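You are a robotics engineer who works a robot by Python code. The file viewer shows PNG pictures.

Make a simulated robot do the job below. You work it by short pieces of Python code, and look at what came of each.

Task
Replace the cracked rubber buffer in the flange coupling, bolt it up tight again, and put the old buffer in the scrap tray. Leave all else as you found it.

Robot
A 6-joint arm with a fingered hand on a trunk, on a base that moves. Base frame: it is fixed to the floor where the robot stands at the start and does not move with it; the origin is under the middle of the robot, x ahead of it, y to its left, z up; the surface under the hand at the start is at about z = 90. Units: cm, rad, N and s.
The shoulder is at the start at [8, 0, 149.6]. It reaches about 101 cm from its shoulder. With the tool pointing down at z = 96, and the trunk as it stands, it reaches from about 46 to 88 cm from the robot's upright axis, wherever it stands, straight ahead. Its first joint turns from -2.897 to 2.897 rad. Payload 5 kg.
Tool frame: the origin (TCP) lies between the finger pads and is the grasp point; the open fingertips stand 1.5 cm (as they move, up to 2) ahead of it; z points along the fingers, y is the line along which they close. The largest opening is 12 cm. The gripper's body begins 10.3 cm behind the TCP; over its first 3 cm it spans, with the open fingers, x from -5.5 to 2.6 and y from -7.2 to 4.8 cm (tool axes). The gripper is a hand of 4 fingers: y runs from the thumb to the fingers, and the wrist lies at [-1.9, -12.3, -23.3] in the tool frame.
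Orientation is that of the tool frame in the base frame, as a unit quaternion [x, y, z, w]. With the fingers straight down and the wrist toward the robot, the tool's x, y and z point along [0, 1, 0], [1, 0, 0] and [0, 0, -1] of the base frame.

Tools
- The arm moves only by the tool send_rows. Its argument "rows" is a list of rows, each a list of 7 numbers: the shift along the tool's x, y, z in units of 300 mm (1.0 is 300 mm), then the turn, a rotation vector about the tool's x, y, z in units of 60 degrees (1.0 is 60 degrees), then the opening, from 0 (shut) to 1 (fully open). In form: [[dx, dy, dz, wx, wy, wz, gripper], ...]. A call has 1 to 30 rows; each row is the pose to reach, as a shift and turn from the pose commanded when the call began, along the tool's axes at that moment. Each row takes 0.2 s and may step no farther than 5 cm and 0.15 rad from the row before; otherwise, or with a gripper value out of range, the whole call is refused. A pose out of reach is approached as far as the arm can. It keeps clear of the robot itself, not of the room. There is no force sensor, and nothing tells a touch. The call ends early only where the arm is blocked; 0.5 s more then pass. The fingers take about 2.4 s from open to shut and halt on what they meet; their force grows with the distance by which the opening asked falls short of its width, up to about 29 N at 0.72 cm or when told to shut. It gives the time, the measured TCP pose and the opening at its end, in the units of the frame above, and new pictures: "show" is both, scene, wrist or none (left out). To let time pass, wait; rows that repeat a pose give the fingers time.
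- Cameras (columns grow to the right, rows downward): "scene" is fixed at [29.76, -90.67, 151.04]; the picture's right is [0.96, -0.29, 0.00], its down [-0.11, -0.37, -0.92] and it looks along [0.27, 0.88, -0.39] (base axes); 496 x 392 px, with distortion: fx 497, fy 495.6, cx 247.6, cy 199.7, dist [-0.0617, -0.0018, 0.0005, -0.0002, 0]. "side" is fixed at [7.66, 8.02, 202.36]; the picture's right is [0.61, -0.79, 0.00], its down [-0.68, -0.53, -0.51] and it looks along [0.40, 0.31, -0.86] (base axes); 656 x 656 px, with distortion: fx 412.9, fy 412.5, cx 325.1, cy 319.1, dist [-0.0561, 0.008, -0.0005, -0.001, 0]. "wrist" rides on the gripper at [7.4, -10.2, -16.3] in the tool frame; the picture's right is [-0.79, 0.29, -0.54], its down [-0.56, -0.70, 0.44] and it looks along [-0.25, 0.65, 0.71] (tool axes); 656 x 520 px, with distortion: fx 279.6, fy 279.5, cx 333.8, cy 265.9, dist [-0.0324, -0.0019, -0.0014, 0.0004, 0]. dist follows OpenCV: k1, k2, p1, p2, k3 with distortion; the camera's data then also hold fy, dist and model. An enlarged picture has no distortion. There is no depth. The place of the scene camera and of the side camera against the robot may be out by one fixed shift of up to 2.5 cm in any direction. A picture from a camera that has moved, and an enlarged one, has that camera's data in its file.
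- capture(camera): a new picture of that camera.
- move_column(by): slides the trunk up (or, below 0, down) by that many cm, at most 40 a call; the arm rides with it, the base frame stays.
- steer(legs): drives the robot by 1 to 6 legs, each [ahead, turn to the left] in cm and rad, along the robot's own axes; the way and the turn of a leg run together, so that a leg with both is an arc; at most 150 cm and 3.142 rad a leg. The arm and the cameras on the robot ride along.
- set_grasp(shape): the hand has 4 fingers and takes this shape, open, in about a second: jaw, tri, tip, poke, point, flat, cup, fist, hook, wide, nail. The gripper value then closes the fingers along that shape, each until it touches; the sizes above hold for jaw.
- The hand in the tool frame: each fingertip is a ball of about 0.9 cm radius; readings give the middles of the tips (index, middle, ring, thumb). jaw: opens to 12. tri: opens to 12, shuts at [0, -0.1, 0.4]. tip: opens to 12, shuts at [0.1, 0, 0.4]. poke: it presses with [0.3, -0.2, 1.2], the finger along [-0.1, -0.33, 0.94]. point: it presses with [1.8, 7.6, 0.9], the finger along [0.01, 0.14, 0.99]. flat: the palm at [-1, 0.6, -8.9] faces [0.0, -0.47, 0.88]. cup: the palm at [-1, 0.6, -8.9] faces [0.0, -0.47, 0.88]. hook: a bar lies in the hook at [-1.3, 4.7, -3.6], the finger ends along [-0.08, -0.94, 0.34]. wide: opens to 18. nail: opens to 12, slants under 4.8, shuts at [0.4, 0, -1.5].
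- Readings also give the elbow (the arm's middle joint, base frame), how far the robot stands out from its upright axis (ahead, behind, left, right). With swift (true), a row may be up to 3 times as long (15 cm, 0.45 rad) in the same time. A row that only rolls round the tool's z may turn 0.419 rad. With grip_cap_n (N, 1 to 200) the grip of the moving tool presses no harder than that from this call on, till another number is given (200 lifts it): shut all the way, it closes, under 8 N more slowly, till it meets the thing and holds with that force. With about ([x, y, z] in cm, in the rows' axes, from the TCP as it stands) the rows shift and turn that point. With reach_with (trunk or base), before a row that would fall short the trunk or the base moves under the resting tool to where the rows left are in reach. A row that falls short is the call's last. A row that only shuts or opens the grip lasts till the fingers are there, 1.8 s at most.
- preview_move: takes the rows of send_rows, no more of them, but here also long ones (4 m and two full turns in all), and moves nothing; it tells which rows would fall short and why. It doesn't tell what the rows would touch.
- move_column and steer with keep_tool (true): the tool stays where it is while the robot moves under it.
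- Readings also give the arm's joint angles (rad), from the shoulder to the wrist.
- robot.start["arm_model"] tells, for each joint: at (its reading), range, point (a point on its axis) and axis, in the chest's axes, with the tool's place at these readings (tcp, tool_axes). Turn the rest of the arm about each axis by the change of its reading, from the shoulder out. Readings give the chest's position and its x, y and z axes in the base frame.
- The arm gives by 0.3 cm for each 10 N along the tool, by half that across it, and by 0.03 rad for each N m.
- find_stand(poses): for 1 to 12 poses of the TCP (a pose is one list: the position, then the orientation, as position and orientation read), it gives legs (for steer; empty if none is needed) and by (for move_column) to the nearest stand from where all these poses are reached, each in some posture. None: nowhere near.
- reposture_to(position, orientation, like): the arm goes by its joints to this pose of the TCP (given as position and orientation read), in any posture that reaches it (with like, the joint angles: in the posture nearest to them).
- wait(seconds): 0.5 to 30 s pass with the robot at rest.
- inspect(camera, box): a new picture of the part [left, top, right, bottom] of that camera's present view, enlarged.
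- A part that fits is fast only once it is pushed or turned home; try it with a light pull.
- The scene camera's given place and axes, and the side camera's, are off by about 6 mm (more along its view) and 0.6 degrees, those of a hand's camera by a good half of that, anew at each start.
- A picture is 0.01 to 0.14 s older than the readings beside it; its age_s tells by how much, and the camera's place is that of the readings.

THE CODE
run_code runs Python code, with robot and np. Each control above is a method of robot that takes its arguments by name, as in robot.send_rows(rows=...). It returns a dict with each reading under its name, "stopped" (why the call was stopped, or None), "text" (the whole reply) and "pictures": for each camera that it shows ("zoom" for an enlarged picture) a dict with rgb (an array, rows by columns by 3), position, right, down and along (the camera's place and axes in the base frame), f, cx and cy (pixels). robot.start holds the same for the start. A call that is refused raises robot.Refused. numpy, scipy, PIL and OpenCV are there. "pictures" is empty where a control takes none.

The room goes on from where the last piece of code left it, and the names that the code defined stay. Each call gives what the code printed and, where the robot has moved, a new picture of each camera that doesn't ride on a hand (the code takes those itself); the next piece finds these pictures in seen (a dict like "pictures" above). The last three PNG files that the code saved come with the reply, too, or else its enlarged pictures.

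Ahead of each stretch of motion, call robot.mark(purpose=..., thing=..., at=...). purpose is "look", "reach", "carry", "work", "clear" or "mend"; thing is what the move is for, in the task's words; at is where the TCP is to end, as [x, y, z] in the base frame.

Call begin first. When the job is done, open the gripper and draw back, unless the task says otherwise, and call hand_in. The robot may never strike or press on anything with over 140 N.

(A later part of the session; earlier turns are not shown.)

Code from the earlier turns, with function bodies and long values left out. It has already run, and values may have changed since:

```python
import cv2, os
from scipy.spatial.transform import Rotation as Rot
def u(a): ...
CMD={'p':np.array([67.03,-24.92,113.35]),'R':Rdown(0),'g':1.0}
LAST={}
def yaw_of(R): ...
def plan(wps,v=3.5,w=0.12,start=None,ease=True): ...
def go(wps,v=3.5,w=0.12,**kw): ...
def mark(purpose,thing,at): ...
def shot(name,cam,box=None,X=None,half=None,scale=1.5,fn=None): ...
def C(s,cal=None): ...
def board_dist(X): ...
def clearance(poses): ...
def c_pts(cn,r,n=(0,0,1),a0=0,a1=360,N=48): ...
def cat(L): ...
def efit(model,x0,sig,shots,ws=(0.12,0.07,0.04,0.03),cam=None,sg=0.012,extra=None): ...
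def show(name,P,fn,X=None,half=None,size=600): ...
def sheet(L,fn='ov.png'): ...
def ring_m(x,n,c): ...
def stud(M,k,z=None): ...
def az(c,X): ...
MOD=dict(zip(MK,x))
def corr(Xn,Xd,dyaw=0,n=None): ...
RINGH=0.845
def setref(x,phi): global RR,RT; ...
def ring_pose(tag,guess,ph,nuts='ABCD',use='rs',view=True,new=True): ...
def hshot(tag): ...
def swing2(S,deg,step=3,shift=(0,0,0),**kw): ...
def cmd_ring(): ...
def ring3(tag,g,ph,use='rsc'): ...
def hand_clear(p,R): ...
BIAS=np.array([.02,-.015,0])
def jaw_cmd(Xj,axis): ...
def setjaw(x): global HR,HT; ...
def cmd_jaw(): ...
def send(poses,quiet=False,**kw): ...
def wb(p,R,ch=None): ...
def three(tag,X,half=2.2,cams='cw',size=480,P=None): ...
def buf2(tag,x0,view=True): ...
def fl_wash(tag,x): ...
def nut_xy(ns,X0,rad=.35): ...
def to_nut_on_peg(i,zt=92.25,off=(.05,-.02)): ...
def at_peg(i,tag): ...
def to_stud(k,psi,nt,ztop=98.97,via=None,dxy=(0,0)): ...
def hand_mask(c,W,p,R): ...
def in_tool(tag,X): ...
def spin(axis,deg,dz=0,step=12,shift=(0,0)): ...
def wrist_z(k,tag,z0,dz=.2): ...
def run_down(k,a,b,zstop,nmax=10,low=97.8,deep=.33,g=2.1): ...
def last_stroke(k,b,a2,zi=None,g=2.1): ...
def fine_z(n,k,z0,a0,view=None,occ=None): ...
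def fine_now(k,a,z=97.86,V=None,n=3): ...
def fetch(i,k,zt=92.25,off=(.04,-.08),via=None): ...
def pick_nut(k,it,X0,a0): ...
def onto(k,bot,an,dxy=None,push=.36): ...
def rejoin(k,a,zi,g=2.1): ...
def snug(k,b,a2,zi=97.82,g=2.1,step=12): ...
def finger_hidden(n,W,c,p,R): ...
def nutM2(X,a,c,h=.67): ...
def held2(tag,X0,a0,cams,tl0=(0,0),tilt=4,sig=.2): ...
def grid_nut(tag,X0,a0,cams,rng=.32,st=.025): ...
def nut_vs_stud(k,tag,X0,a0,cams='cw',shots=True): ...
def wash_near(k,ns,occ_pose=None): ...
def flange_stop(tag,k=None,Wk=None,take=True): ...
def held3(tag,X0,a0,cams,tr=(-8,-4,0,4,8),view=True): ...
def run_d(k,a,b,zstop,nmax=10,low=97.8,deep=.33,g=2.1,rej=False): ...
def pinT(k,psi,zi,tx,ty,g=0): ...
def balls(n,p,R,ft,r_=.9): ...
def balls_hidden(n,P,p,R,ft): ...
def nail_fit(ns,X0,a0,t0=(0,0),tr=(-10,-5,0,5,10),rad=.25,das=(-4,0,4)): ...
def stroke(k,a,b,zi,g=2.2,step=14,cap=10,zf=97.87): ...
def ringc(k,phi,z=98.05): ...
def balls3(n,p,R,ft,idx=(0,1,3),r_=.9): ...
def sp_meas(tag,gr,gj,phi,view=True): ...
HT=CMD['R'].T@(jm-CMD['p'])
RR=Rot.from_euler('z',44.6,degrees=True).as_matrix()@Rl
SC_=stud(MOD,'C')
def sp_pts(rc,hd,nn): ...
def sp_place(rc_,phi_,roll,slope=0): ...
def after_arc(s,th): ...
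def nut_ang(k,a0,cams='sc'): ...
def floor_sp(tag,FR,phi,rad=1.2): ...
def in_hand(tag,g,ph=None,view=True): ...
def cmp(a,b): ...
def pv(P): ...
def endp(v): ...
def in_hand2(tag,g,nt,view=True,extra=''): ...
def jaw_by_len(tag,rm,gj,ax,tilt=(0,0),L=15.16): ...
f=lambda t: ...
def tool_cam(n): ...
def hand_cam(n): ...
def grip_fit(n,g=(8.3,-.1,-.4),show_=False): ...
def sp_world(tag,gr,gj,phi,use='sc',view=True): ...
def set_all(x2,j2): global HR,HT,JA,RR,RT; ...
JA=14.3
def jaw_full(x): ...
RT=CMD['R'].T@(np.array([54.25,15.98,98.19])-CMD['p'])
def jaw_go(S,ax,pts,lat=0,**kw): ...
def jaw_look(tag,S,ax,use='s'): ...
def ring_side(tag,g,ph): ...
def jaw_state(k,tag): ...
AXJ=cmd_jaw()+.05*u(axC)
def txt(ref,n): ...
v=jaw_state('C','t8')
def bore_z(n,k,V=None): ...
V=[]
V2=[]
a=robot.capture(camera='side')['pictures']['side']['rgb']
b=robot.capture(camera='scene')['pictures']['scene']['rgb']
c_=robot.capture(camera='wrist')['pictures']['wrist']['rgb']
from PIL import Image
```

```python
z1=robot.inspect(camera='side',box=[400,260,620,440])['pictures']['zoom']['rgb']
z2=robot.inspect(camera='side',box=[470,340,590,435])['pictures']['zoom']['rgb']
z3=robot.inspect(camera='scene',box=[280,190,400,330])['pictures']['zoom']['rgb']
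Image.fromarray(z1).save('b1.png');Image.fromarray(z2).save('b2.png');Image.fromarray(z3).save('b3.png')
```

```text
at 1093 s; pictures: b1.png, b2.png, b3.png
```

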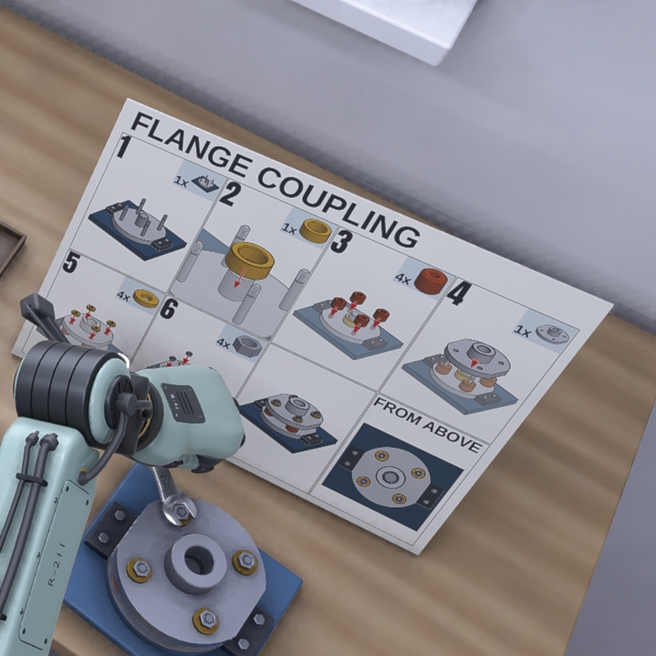

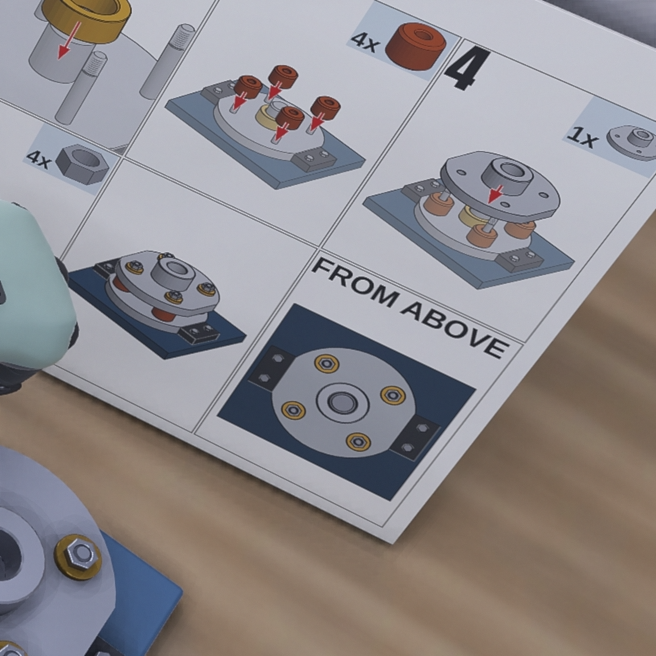

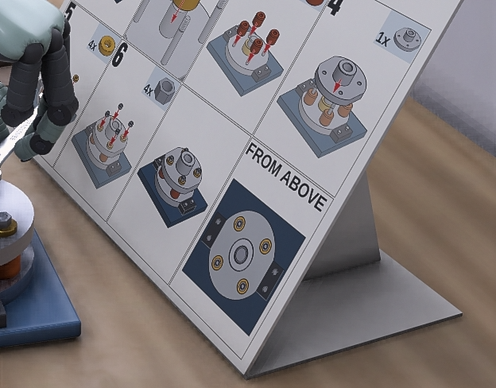

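```python
swing2(AXJ,7.5,step=2.5,quiet=True)
hshot('u0');print(txt('ht0','hu0'));xg=grip_fit('hu0',g=(8.25,0,-.1))
S=stud(MOD,'C');print('cmd jaw',cmd_jaw(),'ring',cmd_ring(),'board',board_dist(cmd_ring()))
ax=np.degrees(np.arctan2(*(cmd_jaw()-cmd_ring())[1::-1]))+JA;print(ax)
x2,j2=jaw_look('u0',S,ax)
```

```text
text 4.2 (0.79) thumb 4.0 index 2.3
hu0 ring [ 8.29 -0.14 -0.02] pitch(ring down +) 1.3 roll(n to thumb +) -2.6 mid at x=0: 0.21 score 0.97
cmd jaw [56.384 -0.651 97.56 ] ring [64.8   11.949 97.885] board 4.1996183575522785
-109.4437957690157
hu0 ring [ 8.29 -0.14 -0.03] pitch(ring down +) 1.3 roll(n to thumb +) -2.5 mid at x=0: 0.21 score 0.97
ring [64.825 11.876 97.817  0.132  0.437 57.254] [0.87]
jaw [  56.435   -0.75    97.529   -0.644    0.415 -108.064] 0.68 handle dir -123.6
jaw vs stud: along -0.038 lat 0.002 z 97.53 | vs cmd [ 0.051 -0.099 -0.031]
at 1094 s; pictures: scene, side, ov.png
```

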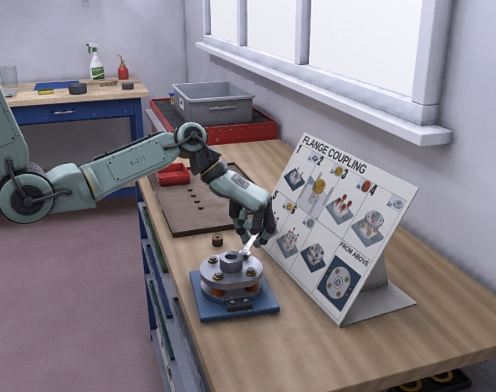

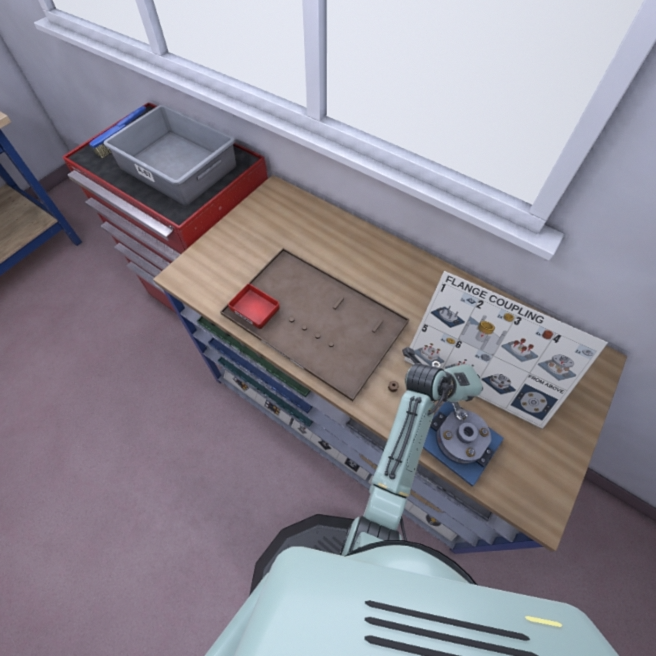

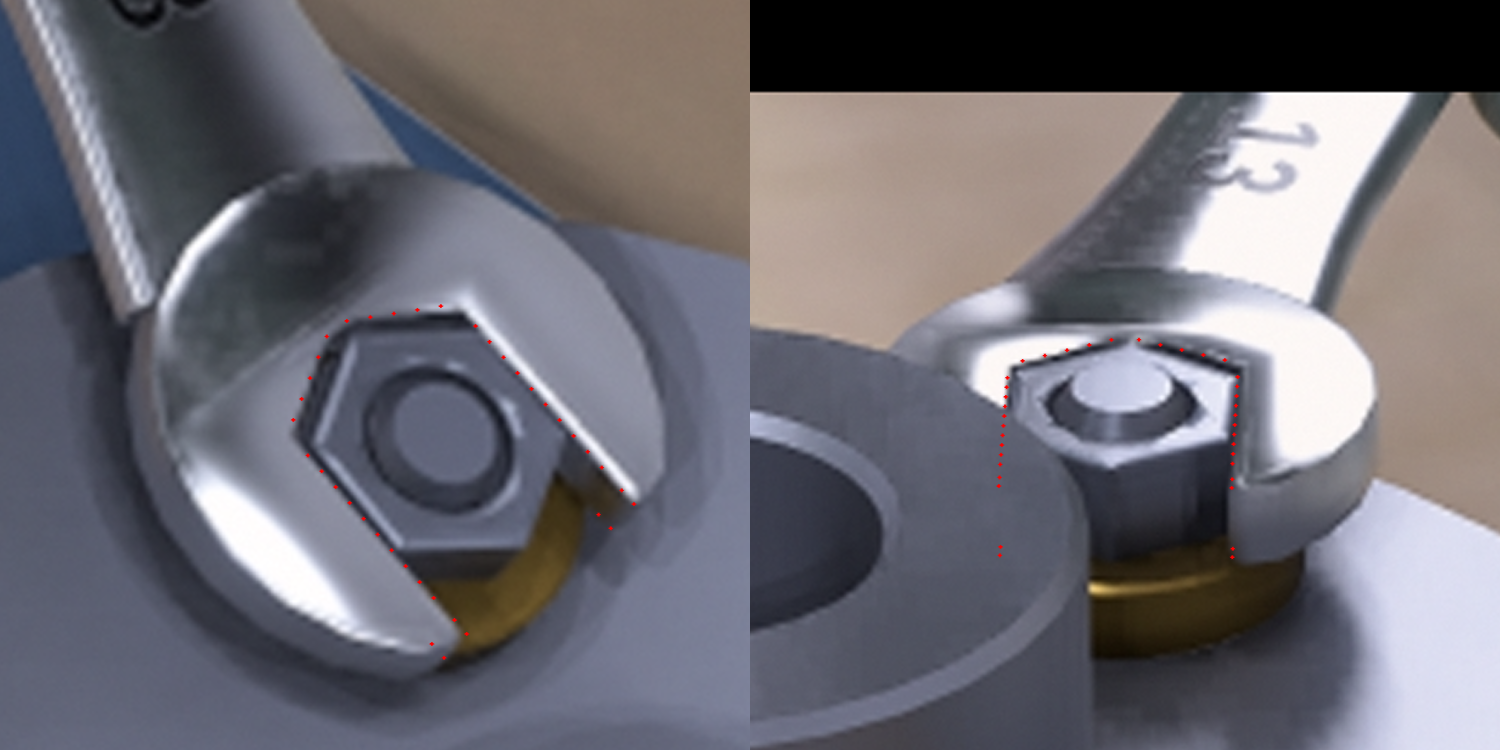

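```python
setjaw(np.r_[j2[:5],-109.0])
ax=-109.0;S=np.r_[j2[:2],0]
L=[(*jaw_cmd(np.r_[S[:2],zz]+d*u(ax),ax),0) for d,zz in((-.12,97.54),(-.35,97.56),(-.65,97.6),(-1.0,97.68),(-1.35,97.9),(-1.6,98.4))]
print([round(board_dist(p+R@RT),2) for p,R,g in L],[hand_clear(p,R) for p,R,g in L],pv(L))
mark('clear','spanner',L[-1][0]);send(L,quiet=True)
hshot('u1');print(txt('ht0','hu1'));xg=grip_fit('hu1',g=(8.25,0,-.1))
x2,j2=sp_world('u1',cmd_ring(),cmd_jaw(),ax-JA,use='s')
print(cmd_ring(),cmd_jaw())
print(nut_ang('C',10.)[0])
```

```text
[np.float64(4.16), np.float64(4.08), np.float64(3.99), np.float64(3.9), np.float64(3.87), np.float64(4.03)] [np.float64(4.27), np.float64(4.19), np.float64(4.1), np.float64(4.01), np.float64(3.99), np.float64(4.14)] every row is in reach
text 3.2 (0.60) thumb 0.0 index 1.5
hu1 ring [ 8.11 -0.02  0.11] pitch(ring down +) 2.0 roll(n to thumb +) -1.5 mid at x=0: 0.25 score 1.00
ring [65.21  13.157 98.584  1.741  2.392 55.731] [0.54]
jaw [  56.703    0.611   98.432    0.669    2.852 -109.591] 0.93 handle dir -124.1
[65.321 13.461 98.756] [56.956  0.763 98.4  ]
C angle 10.0 [ 0.005 -0.002 -0.025] [0.86, 0.69]
9.962046547812273
at 1095 s; pictures: scene, side, ov.png
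```

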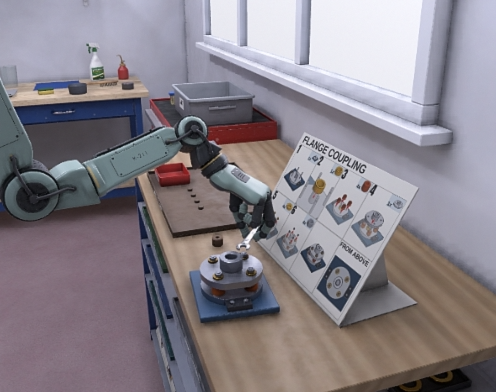

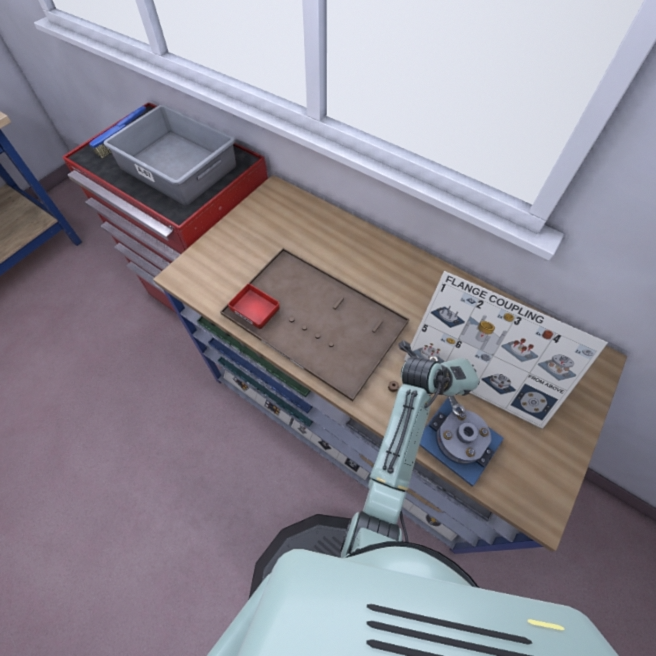

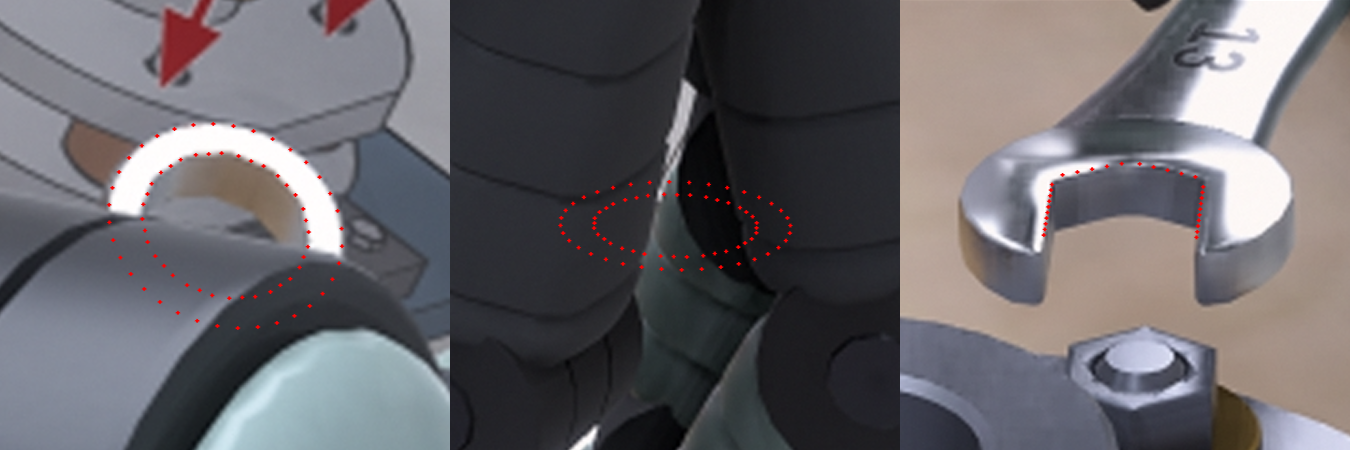

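```python
RT=np.array([8.15,-.03,.11])
aA=nut_ang('A',40.)[0];aB=nut_ang('B',45.4)[0];aD=nut_ang('D',60.4)[0]
MOD.update(aA=aA,aB=aB,aC=10.0,aD=aD)
def rpose(X,phi):
    R=Rot.from_euler('z',phi,degrees=True).as_matrix()@RR;return np.array(X,float)-R@RT,R
SA=stud(MOD,'A');phA=aA-120
W=[(*rpose((64.2,11.2,101.2),-121),None),(*rpose((57.0,2.0,102.2),-100),None),(*rpose((50.3,-6.0,101.4),-82),None),(*rpose((SA[0],SA[1],100.0),phA),None),(*rpose((SA[0],SA[1],98.85),phA),None)]
P=plan(W,v=[1.5,2.5,2.5,1.2,.6],w=.09)
clearance(P[::2]);print(pv(P),len(P))
hub=np.array([52.86,-3.88])
for p,R,g in P:
    pts=np.array([p+R@(RT+s*(HT-RT)+[0,0,.85 if s==0 else .3]) for s in np.linspace(0,1,12)]+[p+R@np.array([x,y,1.6]) for x in(-2,1) for y in(-1.5,1.5)])
    d=np.linalg.norm(pts[:,:2]-hub,axis=1);m=d<3.9
    print(p.round(1),round(yaw_of(R)),'over hub clr',(pts[m,2].min()-99.27).round(2) if m.any() else None)
print([ (ph,wb(*ringc('A',ph))) for ph in(-80,-100,-115,-125,-130,-135)])
shot('tmp','wrist',fn='w')
```

```text
A angle 40.0 [-0.009 -0.004  0.014] [0.88, 0.7]
B angle 45.9 [ 0.001  0.    -0.006] [0.88, 0.76]
D angle 60.3 [-0.002 -0.     0.   ] [0.86, 0.75]
clear wrist/hand/cam [24.828  2.345 17.139] ik err 0.0 q end [ 0.564 -0.032  0.     1.905  0.46  -1.344 -0.698]
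every row is in reach 15
[60.7  6.3 99.2] -34 over hub clr None
[ 60.4   5.4 100.4] -33 over hub clr None
[ 59.9   4.2 101.2] -32 over hub clr None
[ 59.1   2.4 101.6] -29 over hub clr 1.79
[ 58.1  -0.1 101.9] -24 over hub clr 2.09
[ 56.9  -2.8 102.1] -18 over hub clr 1.12
[ 55.7  -5.4 102.2] -12 over hub clr 1.21
[ 54.5  -7.9 102.1] -7 over hub clr 1.22
[ 53.2 -10.7 102. ] -1 over hub clr 1.86
[ 51.9 -13.  101.7] 4 over hub clr 1.56
[ 51.2 -14.3 101.2] 7 over hub clr 1.13
[ 50.7 -15.  100.2] 9 over hub clr None
[ 50.7 -15.1  99.4] 9 over hub clr None
[ 50.7 -15.1  99. ] 9 over hub clr None
[ 50.7 -15.1  98.8] 9 over hub clr None
[(-80, -1.323), (-100, -1.186), (-115, -1.141), (-125, -1.169), (-130, -1.203), (-135, -1.251)]
at 1095 s; pictures: scene, side, w.png
```

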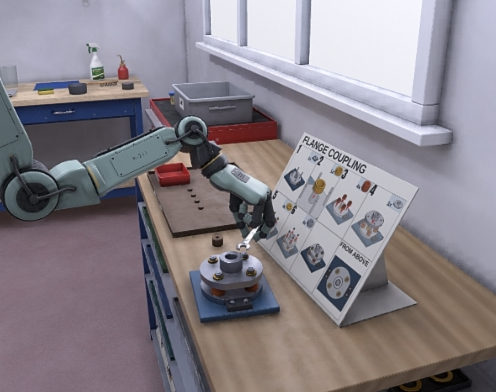

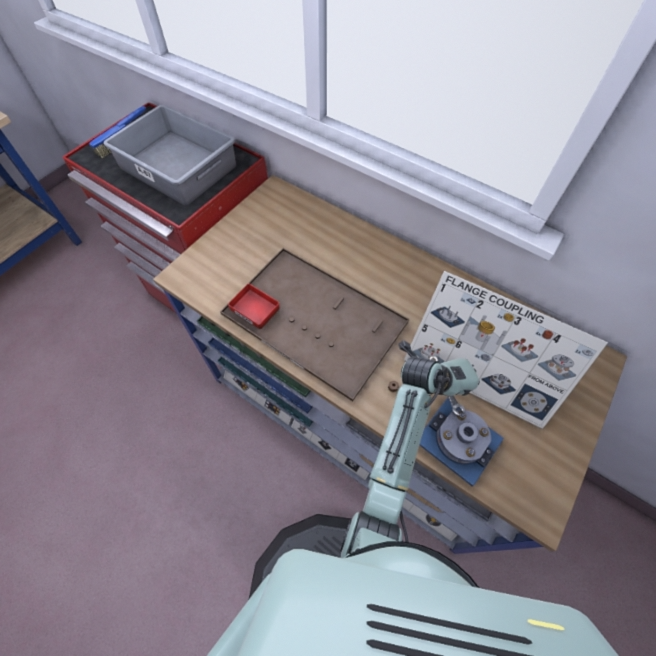

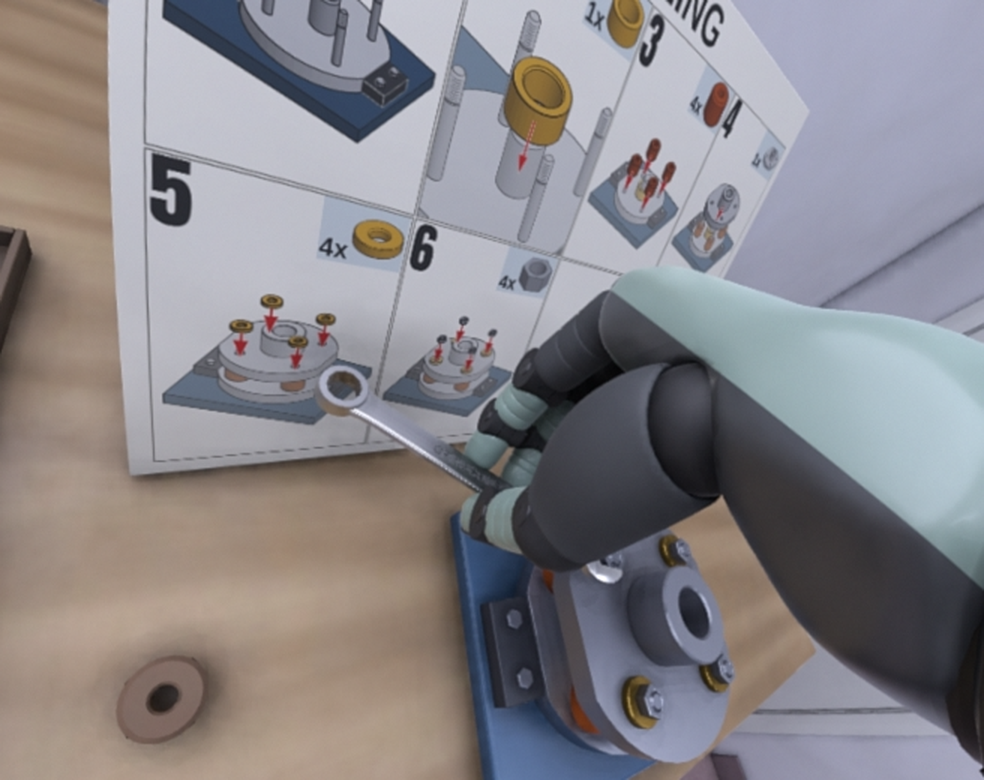

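```python
P=plan(W,v=[1.3,2.0,2.0,1.0,.5],w=.07)
mark('reach','nut of the flange coupling',P[-1][0]);send(P,quiet=True)
hshot('a0');xg=grip_fit('ha0',g=(8.15,0,.1))
RTOOL=np.array([8.15,-.03,.11])
print(cmd_ring())
shot('sa0','side',X=cmd_ring(),half=4,fn='t');shot('ca0','scene',X=cmd_ring(),half=4,fn='t');shot('ra0','wrist',X=cmd_ring()-[0,0,.5],half=2.4,fn='t');os.remove('t.png')
xr=ring3('a0',cmd_ring(),phA,use='sc');print('off',xr[:3]-SA)
sheet([show(n+'a0',ring_m(xr,0,0)[0],None,X=xr[:3]-[0,0,.4],half=1.9,size=600) for n in 'rsc'])
```

```text
ha0 ring [ 8.13 -0.01  0.04] pitch(ring down +) 1.2 roll(n to thumb +) -2.4 mid at x=0: 0.29 score 1.00
[49.377 -7.021 98.85 ]
ring [ 49.286  -7.07   98.869   1.609   1.068 -80.902] [0.97, 0.31]
off [-0.092 -0.05   0.921]
at 1100 s; pictures: scene, side, ov.png
```

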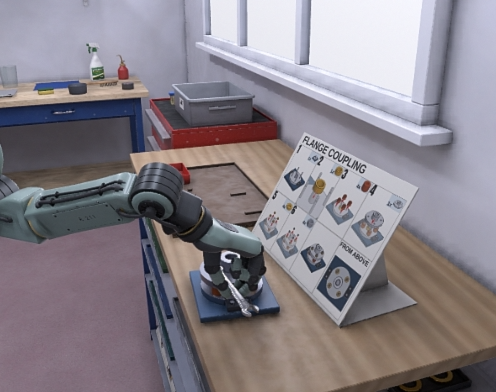

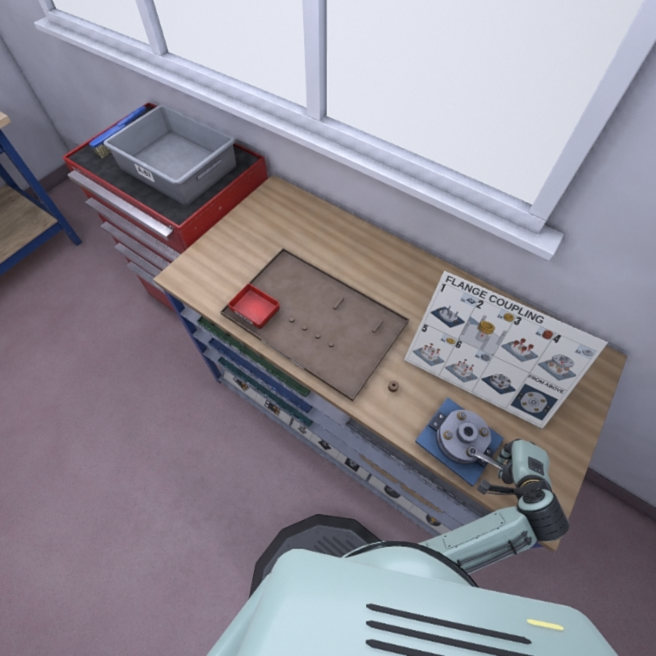

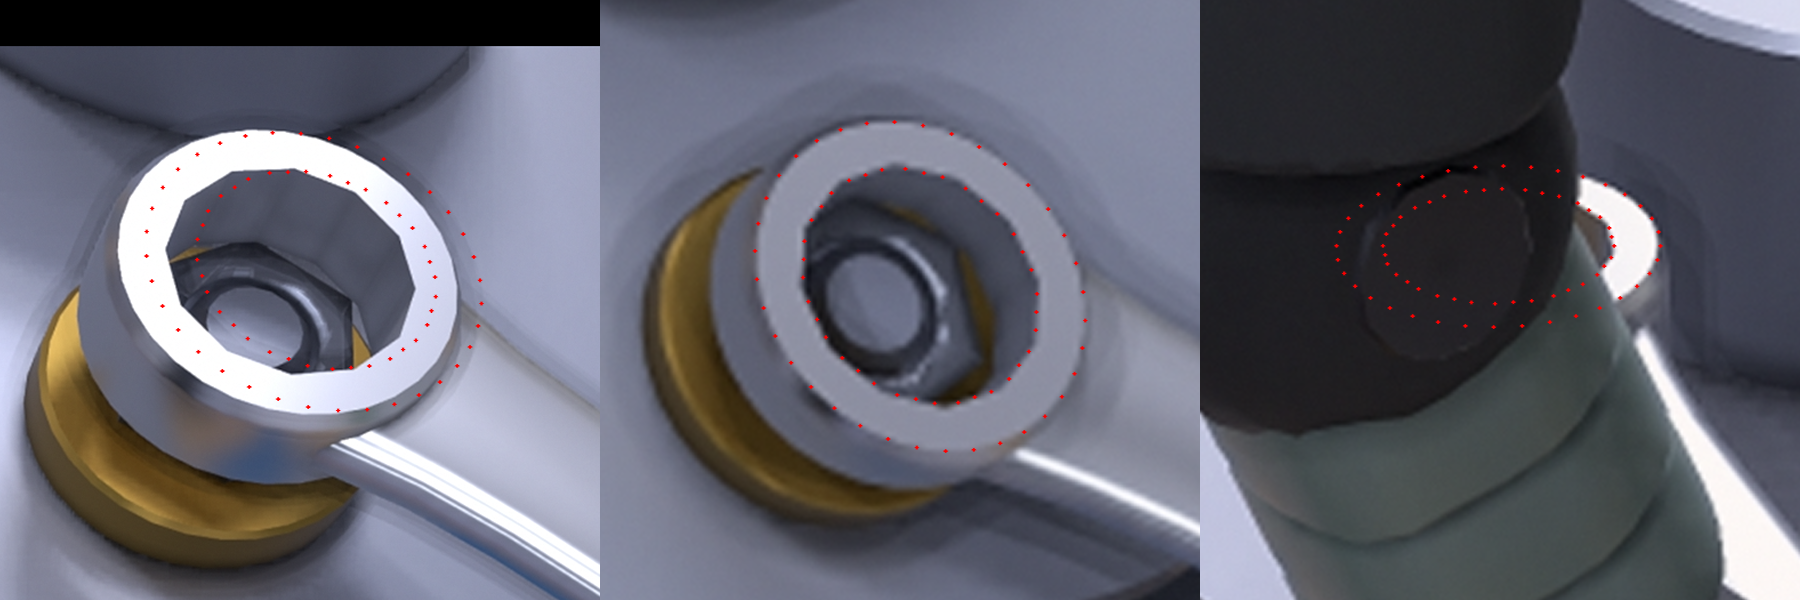

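```python
xr=ring_pose('a1',[SA[0],SA[1],98.87],phA,nuts='BCD',use='rs');print('off',xr[:3]-SA)
print(BIAS if 'BIAS' in globals() else None)
```

```text
stop [ 0.216 -0.1   -0.078  0.001 -0.002  0.003] (0.7, 0.85) 
 ring(hand) [49.591 -6.978 98.755]  ring(w) [ 49.385  -7.064  98.75   -0.778   0.048 -81.13 ] 1.0
   s wants shift [-0.045 -0.019 -0.029] 0.98
 ring rs [ 49.305  -7.079  98.856   0.      0.429 -81.028] [0.93, 0.92]
off [-0.073 -0.058  0.907]
[ 0.02  -0.015  0.   ]
at 1100 s; pictures: ov.png
```

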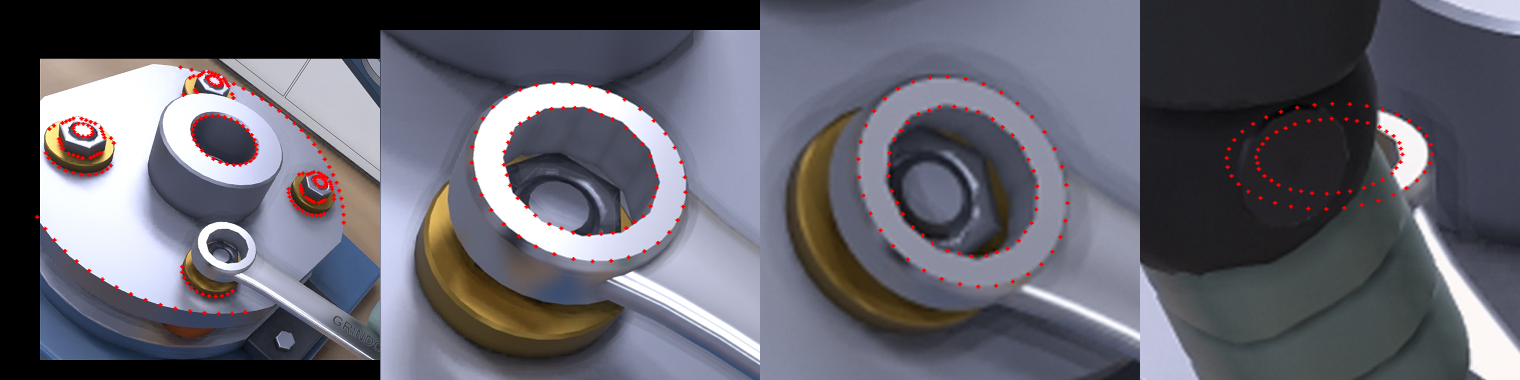

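```python
p,R=corr(xr[:3],np.r_[SA[:2],98.72]+BIAS,phA-xr[5])
mark('work','nut of the flange coupling',p);go([(p,R,None)],v=.1,quiet=True)
RTOOL=np.array([8.2,-.15,.05])
xr=ring_pose('a2',[SA[0],SA[1],98.72],phA,nuts='BCD',use='rs');print('off',xr[:3]-SA)
hshot('a2')
```

```text
stop [ 0.044 -0.023 -0.063  0.004 -0.002  0.004] (0.86, 0.84) 
 ring(hand) [49.306 -7.147 98.642]  ring(w) [ 49.448  -7.054  98.695  -0.272   0.406 -80.416] 0.99
   s wants shift [-0.044  0.003 -0.02 ] 0.99
 ring rs [ 49.389  -7.054  98.757  -0.861   1.827 -80.494] [0.68, 0.85]
off [ 0.012 -0.034  0.808]
at 1101 s; pictures: scene, side, ov.png
```

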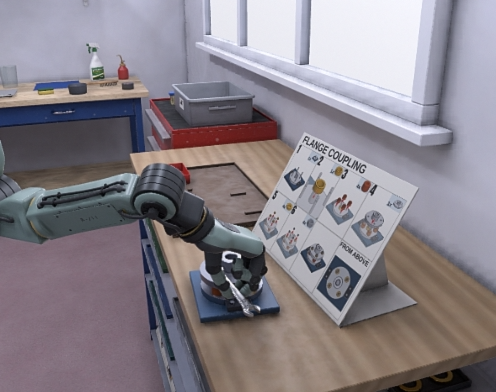

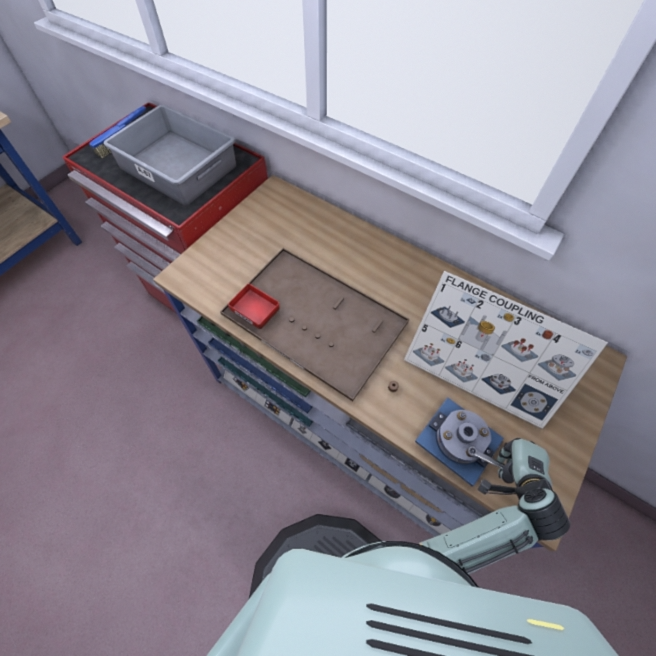

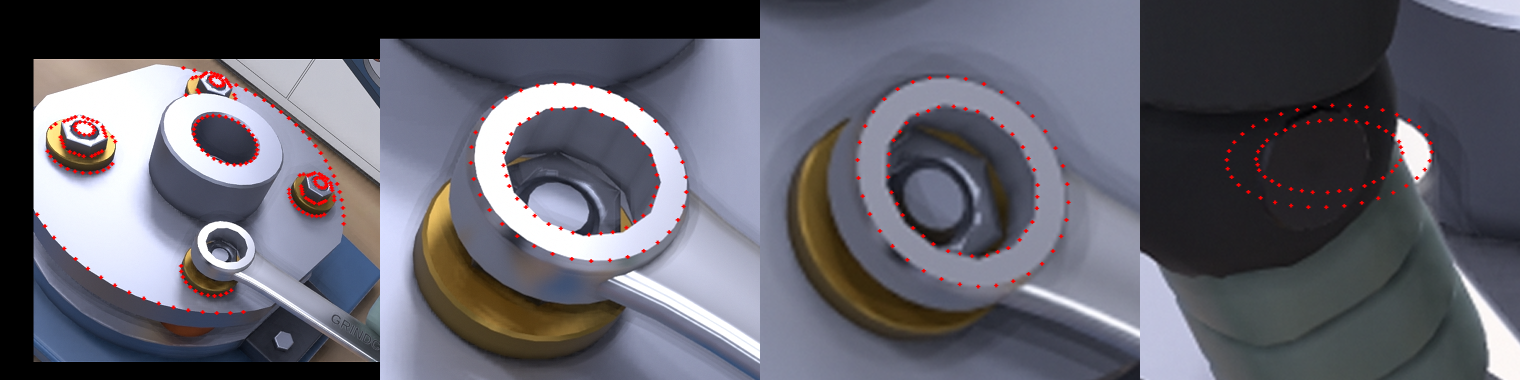

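```python
for z in(98.70,98.74,98.78):
    x,sc=ring_side('a3',np.r_[SA[:2],z],phA);print(z,(x[:3]-SA).round(3),x[3:6].round(1),sc)
x=ring3('a2',np.r_[SA[:2],98.73],phA,use='sc');print(x[:3]-SA)
print(LAST['r']['position'],CMD['p'])
```

```text
98.7 [ 0.019 -0.029  0.751] [  1.    0.2 -80.5] 0.98
98.74 [ 0.004 -0.024  0.791] [  1.    0.2 -80.6] 0.99
98.78 [-0.012 -0.019  0.831] [  1.1   0.1 -80.6] 0.99
ring [ 49.389  -7.047  98.724   0.682   0.31  -80.495] [0.98, 0.2]
[ 0.011 -0.027  0.776]
[50.85, -15.17, 98.62] [ 50.916 -14.997  98.705]
at 1101 s; pictures: 2741_zoom.png, 2743_zoom.png, 2745_zoom.png
```

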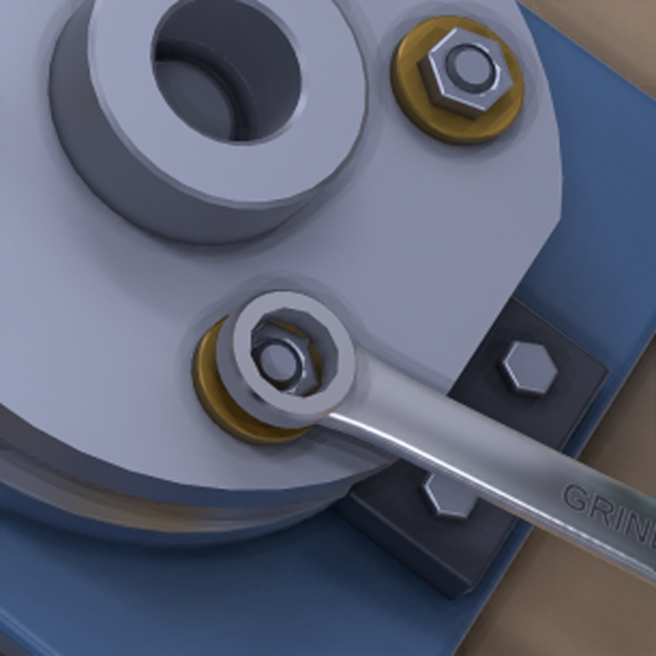

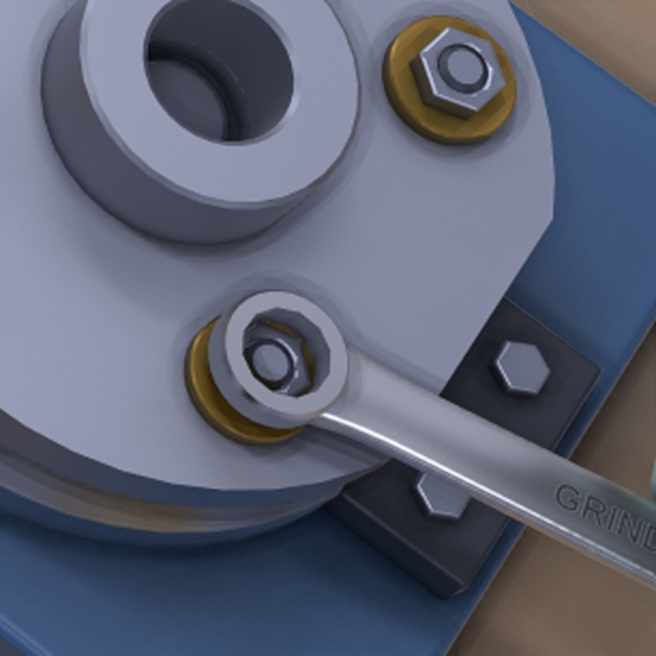

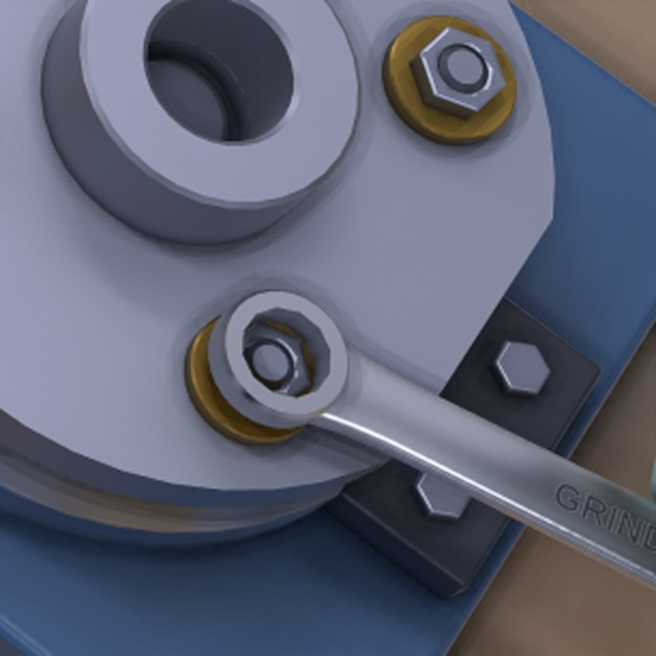

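```python
xr=x.copy();setref(xr,xr[5])
p=CMD['p']+np.array([.005,.012,98.38-xr[2]]);mark('work','nut of the flange coupling',p)
go([(p,None,None)],v=.12,quiet=True)
hshot('a4');xg=grip_fit('ha4',g=(8.15,0,.1));xg=grip_fit('ha2',g=(8.15,0,.1));print(txt('ha2','ha4'))
x,sc=ring_side('a4',np.r_[SA[:2],98.38],phA);print((x[:3]-SA).round(3),x[3:6].round(1),sc)
cmp('ha2','ha4')
```

```text
ha4 ring [ 8.12 -0.07 -0.07] pitch(ring down +) 0.4 roll(n to thumb +) -2.6 mid at x=0: 0.29 score 1.00
ha2 ring [ 8.13 -0.01  0.04] pitch(ring down +) 1.2 roll(n to thumb +) -2.3 mid at x=0: 0.30 score 1.00
text -0.2 (0.90) thumb -0.0 index 0.0
[ 0.061 -0.005  0.431] [  1.   -0.5 -79.8] 0.97
at 1102 s; pictures: scene, side, ov.png
```

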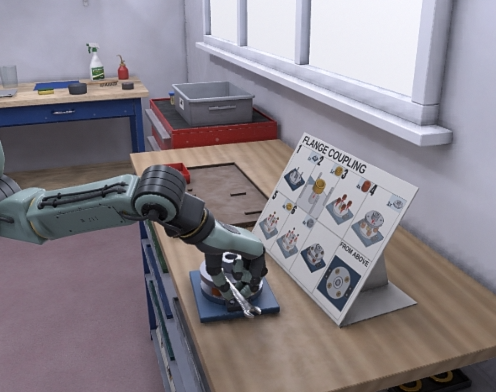

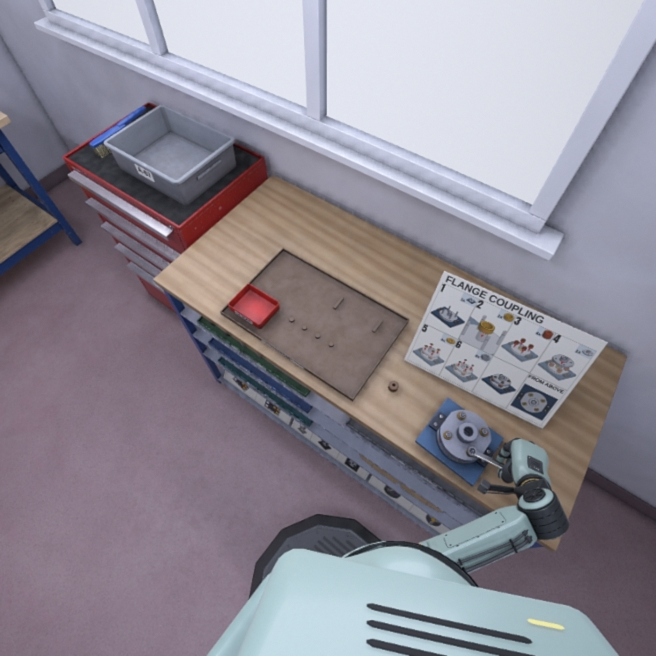

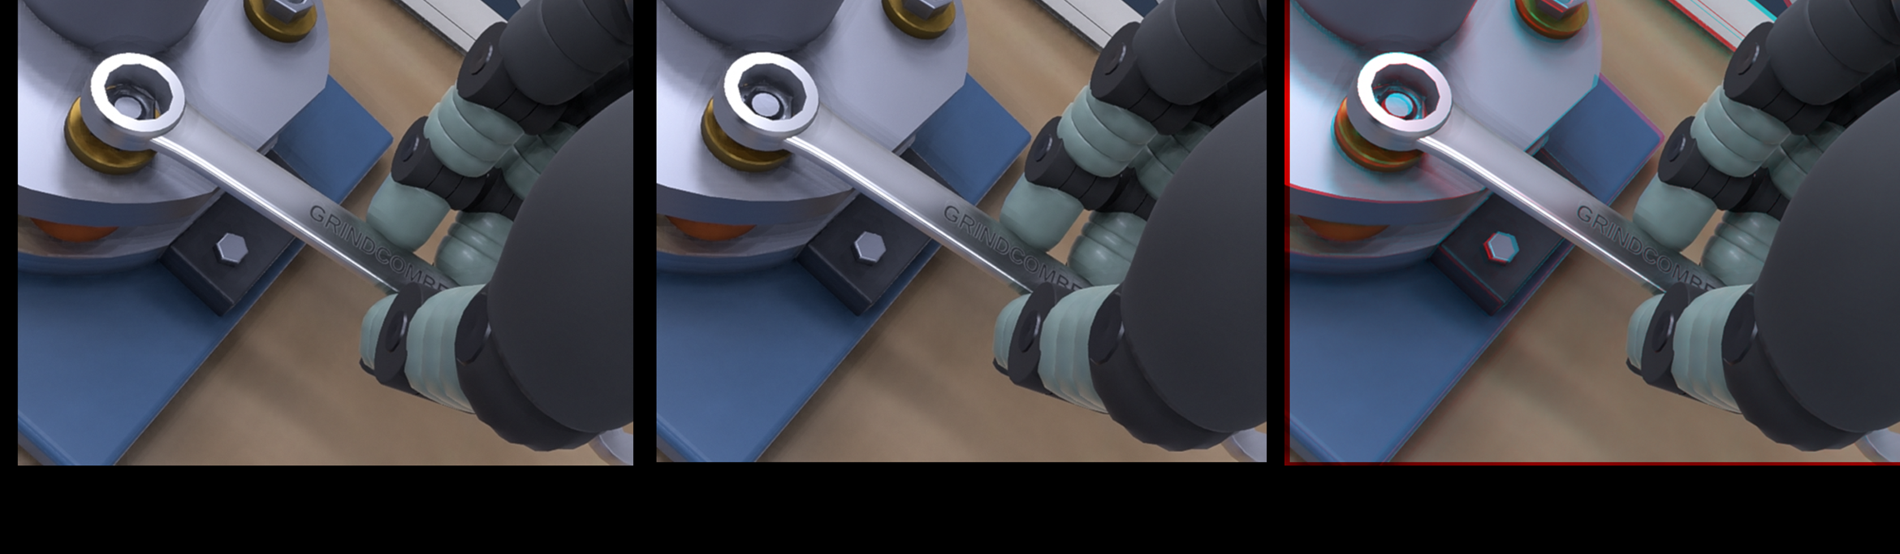

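```python
print(RINGH)
RTOOL=np.array([8.25,-.15,-.05])
xr2=ring_pose('a5',[SA[0],SA[1],98.45],phA,nuts='BCD',use='rs');print('off',xr2[:3]-SA)
x=ring3('a5',np.r_[SA[:2],98.45],phA,use='sc');print(x[:3]-SA)
print(LAST['r']['position'],CMD['p'])
```

```text
0.845
stop [ 0.175 -0.022 -0.126  0.001 -0.003  0.001] (0.73, 0.85) 
 ring(hand) [49.416 -6.795 98.401]  ring(w) [ 49.46   -7.006  98.461  -0.027  -0.404 -79.889] 1.0
   s wants shift [-0.044  0.002 -0.02 ] 0.98
 ring rs [ 49.387  -7.012  98.547   0.06    0.568 -79.438] [0.71, 0.91]
off [0.01  0.008 0.599]
ring [ 49.427  -7.021  98.413   0.466  -1.685 -79.333] [0.98, 0.18]
[ 0.05  -0.001  0.465]
[50.82, -14.87, 98.35] [ 50.921 -14.985  98.36 ]
at 1102 s; pictures: ov.png
```

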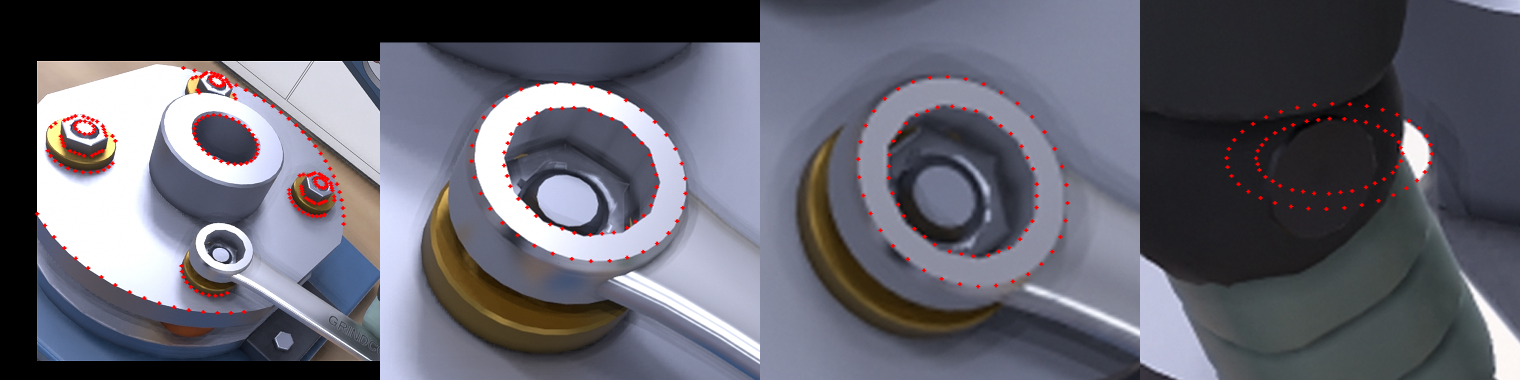

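```python
def rock(dv,S,amp=1.2,n=4,purpose='work'):
    p0,R0_=CMD['p'].copy(),CMD['R'].copy();ax=np.r_[S[:2],0];L=[]
    for i in range(1,n+1):
        a=0 if i==n else amp*(-1)**i;Rz=Rot.from_euler('z',a,degrees=True).as_matrix();f=i/n
        L.append((ax+Rz@(p0-ax)+np.array(dv)*[min(1,2*f),min(1,2*f),f],Rz@R0_,0))
    mark(purpose,'nut of the flange coupling',L[-1][0]);send(L,quiet=True)
rock([-.035,-.015,-.33],SA,amp=1.0)
hshot('a6');xg=grip_fit('ha6',g=(8.15,0,0));print(txt('ha2','ha6'))
for z in(98.05,98.15,98.25):
    x,sc=ring_side('a6',np.r_[SA[:2],z],phA);print((x[:3]-SA).round(3),x[3:6].round(1),sc)
xr2=ring_pose('a6',[SA[0],SA[1],98.15],phA,nuts='BCD',use='rs');print('off',xr2[:3]-SA)
```

```text
ha6 ring [ 8.13 -0.01 -0.02] pitch(ring down +) 0.7 roll(n to thumb +) -2.6 mid at x=0: 0.29 score 1.00
text -1.0 (0.88) thumb -0.1 index -0.1
[ 0.014 -0.021  0.101] [  1.2  -0.5 -80.5] 0.93
[-0.025 -0.006  0.201] [  1.3  -0.6 -80.3] 0.92
[-0.064  0.007  0.301] [  1.5  -0.6 -80.5] 0.92
stop [ 0.01  -0.067 -0.058  0.002 -0.002 -0.002] (0.81, 0.83) 
 ring(hand) [49.352 -6.888 98.137]  ring(w) [ 49.419  -7.024  98.119   0.041  -0.081 -80.26 ] 1.0
   s wants shift [-0.044  0.001 -0.021] 0.92
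 ring rs [ 49.353  -7.032  98.2     0.401   0.586 -80.545] [0.85, 0.86]
off [-0.025 -0.012  0.252]
at 1103 s; pictures: scene, side, ov.png
```

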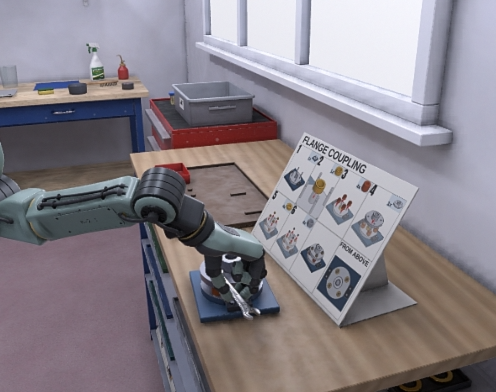

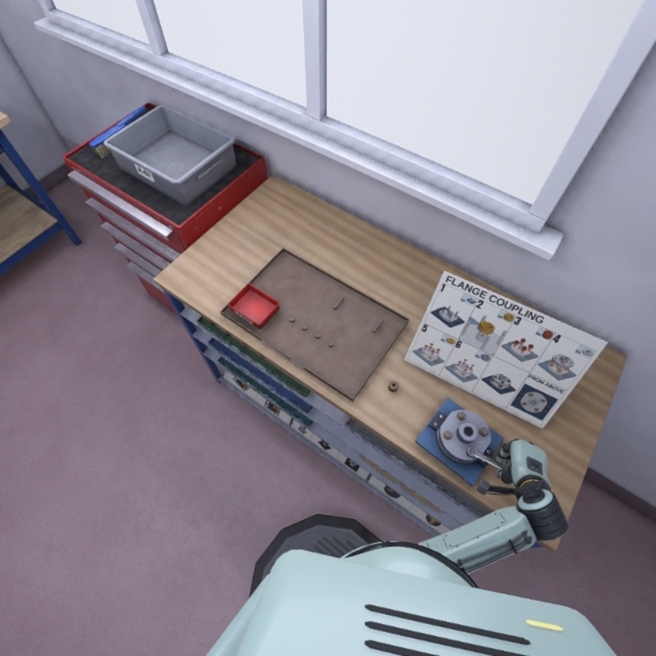

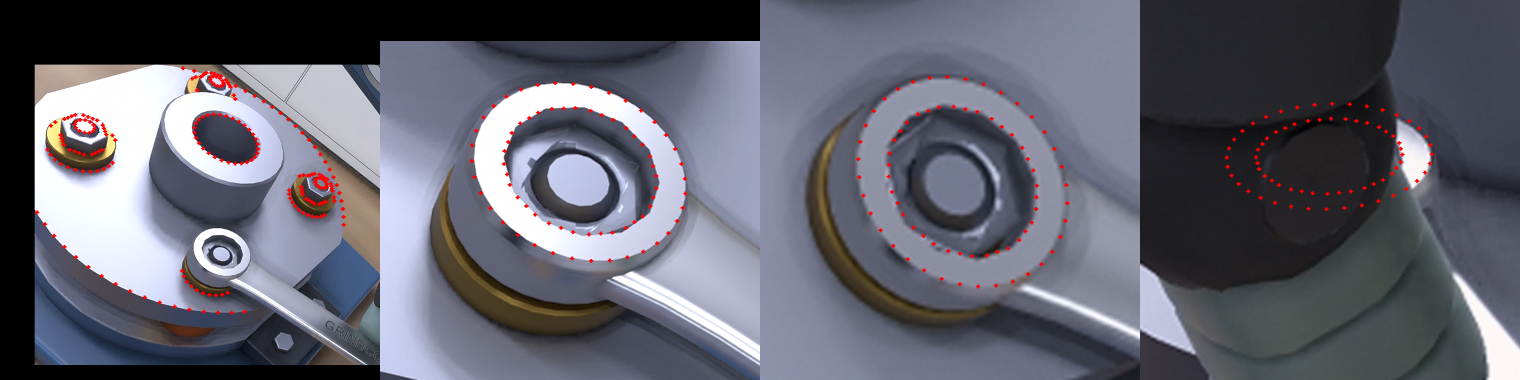

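```python
AXR=cmd_ring().copy();print(AXR-SA)
def cphi(): 
    h=CMD['R']@RR.T[:,0];return np.degrees(np.arctan2(h[1],h[0]))
print('cphi',cphi())
def rstate(k,tag,ref):
    S=stud(MOD,k);hshot(tag);grip_fit('h'+tag,g=(8.15,0,0));x,sc=ring_side(tag,np.r_[S[:2],98.1],cphi());r=LAST['r']
    print(k,'cmd %.1f real %.1f'%(cphi(),x[5]),'off',(x[:3]-S).round(3),'tilt',x[3:5].round(1),sc,txt(ref,'h'+tag),'tips',r['fingertips'][0][1],r['fingertips'][1][1],r['fingertips'][3][1],r['grip_width']);return x
x=rstate('A','a7','ha6')
swing2(AXR,-27,step=3,quiet=True)
x=rstate('A','a8','ha6');cmp('ha6','ha8')
```

```text
[-0.019 -0.03   0.101]
cphi -80.49541730234283
ha7 ring [ 8.13 -0.01 -0.02] pitch(ring down +) 0.8 roll(n to thumb +) -2.6 mid at x=0: 0.29 score 1.00
A cmd -80.5 real -80.5 off [-0.005 -0.014  0.151] tilt [ 1.3 -0.5] 0.92 text 0.0 (1.00) thumb 0.0 index 0.0 tips 1.32 1.26 -1.46 0.67
ha8 ring [ 8.19 -0.03  0.01] pitch(ring down +) 0.9 roll(n to thumb +) -3.1 mid at x=0: 0.30 score 0.99
A cmd -107.5 real -106.3 off [ 0.004 -0.001  0.151] tilt [ 1.3 -0.5] 0.96 text -0.6 (0.78) thumb -1.6 index -1.0 tips 1.32 1.26 -1.46 0.72
at 1105 s; pictures: scene, side, ov.png
```

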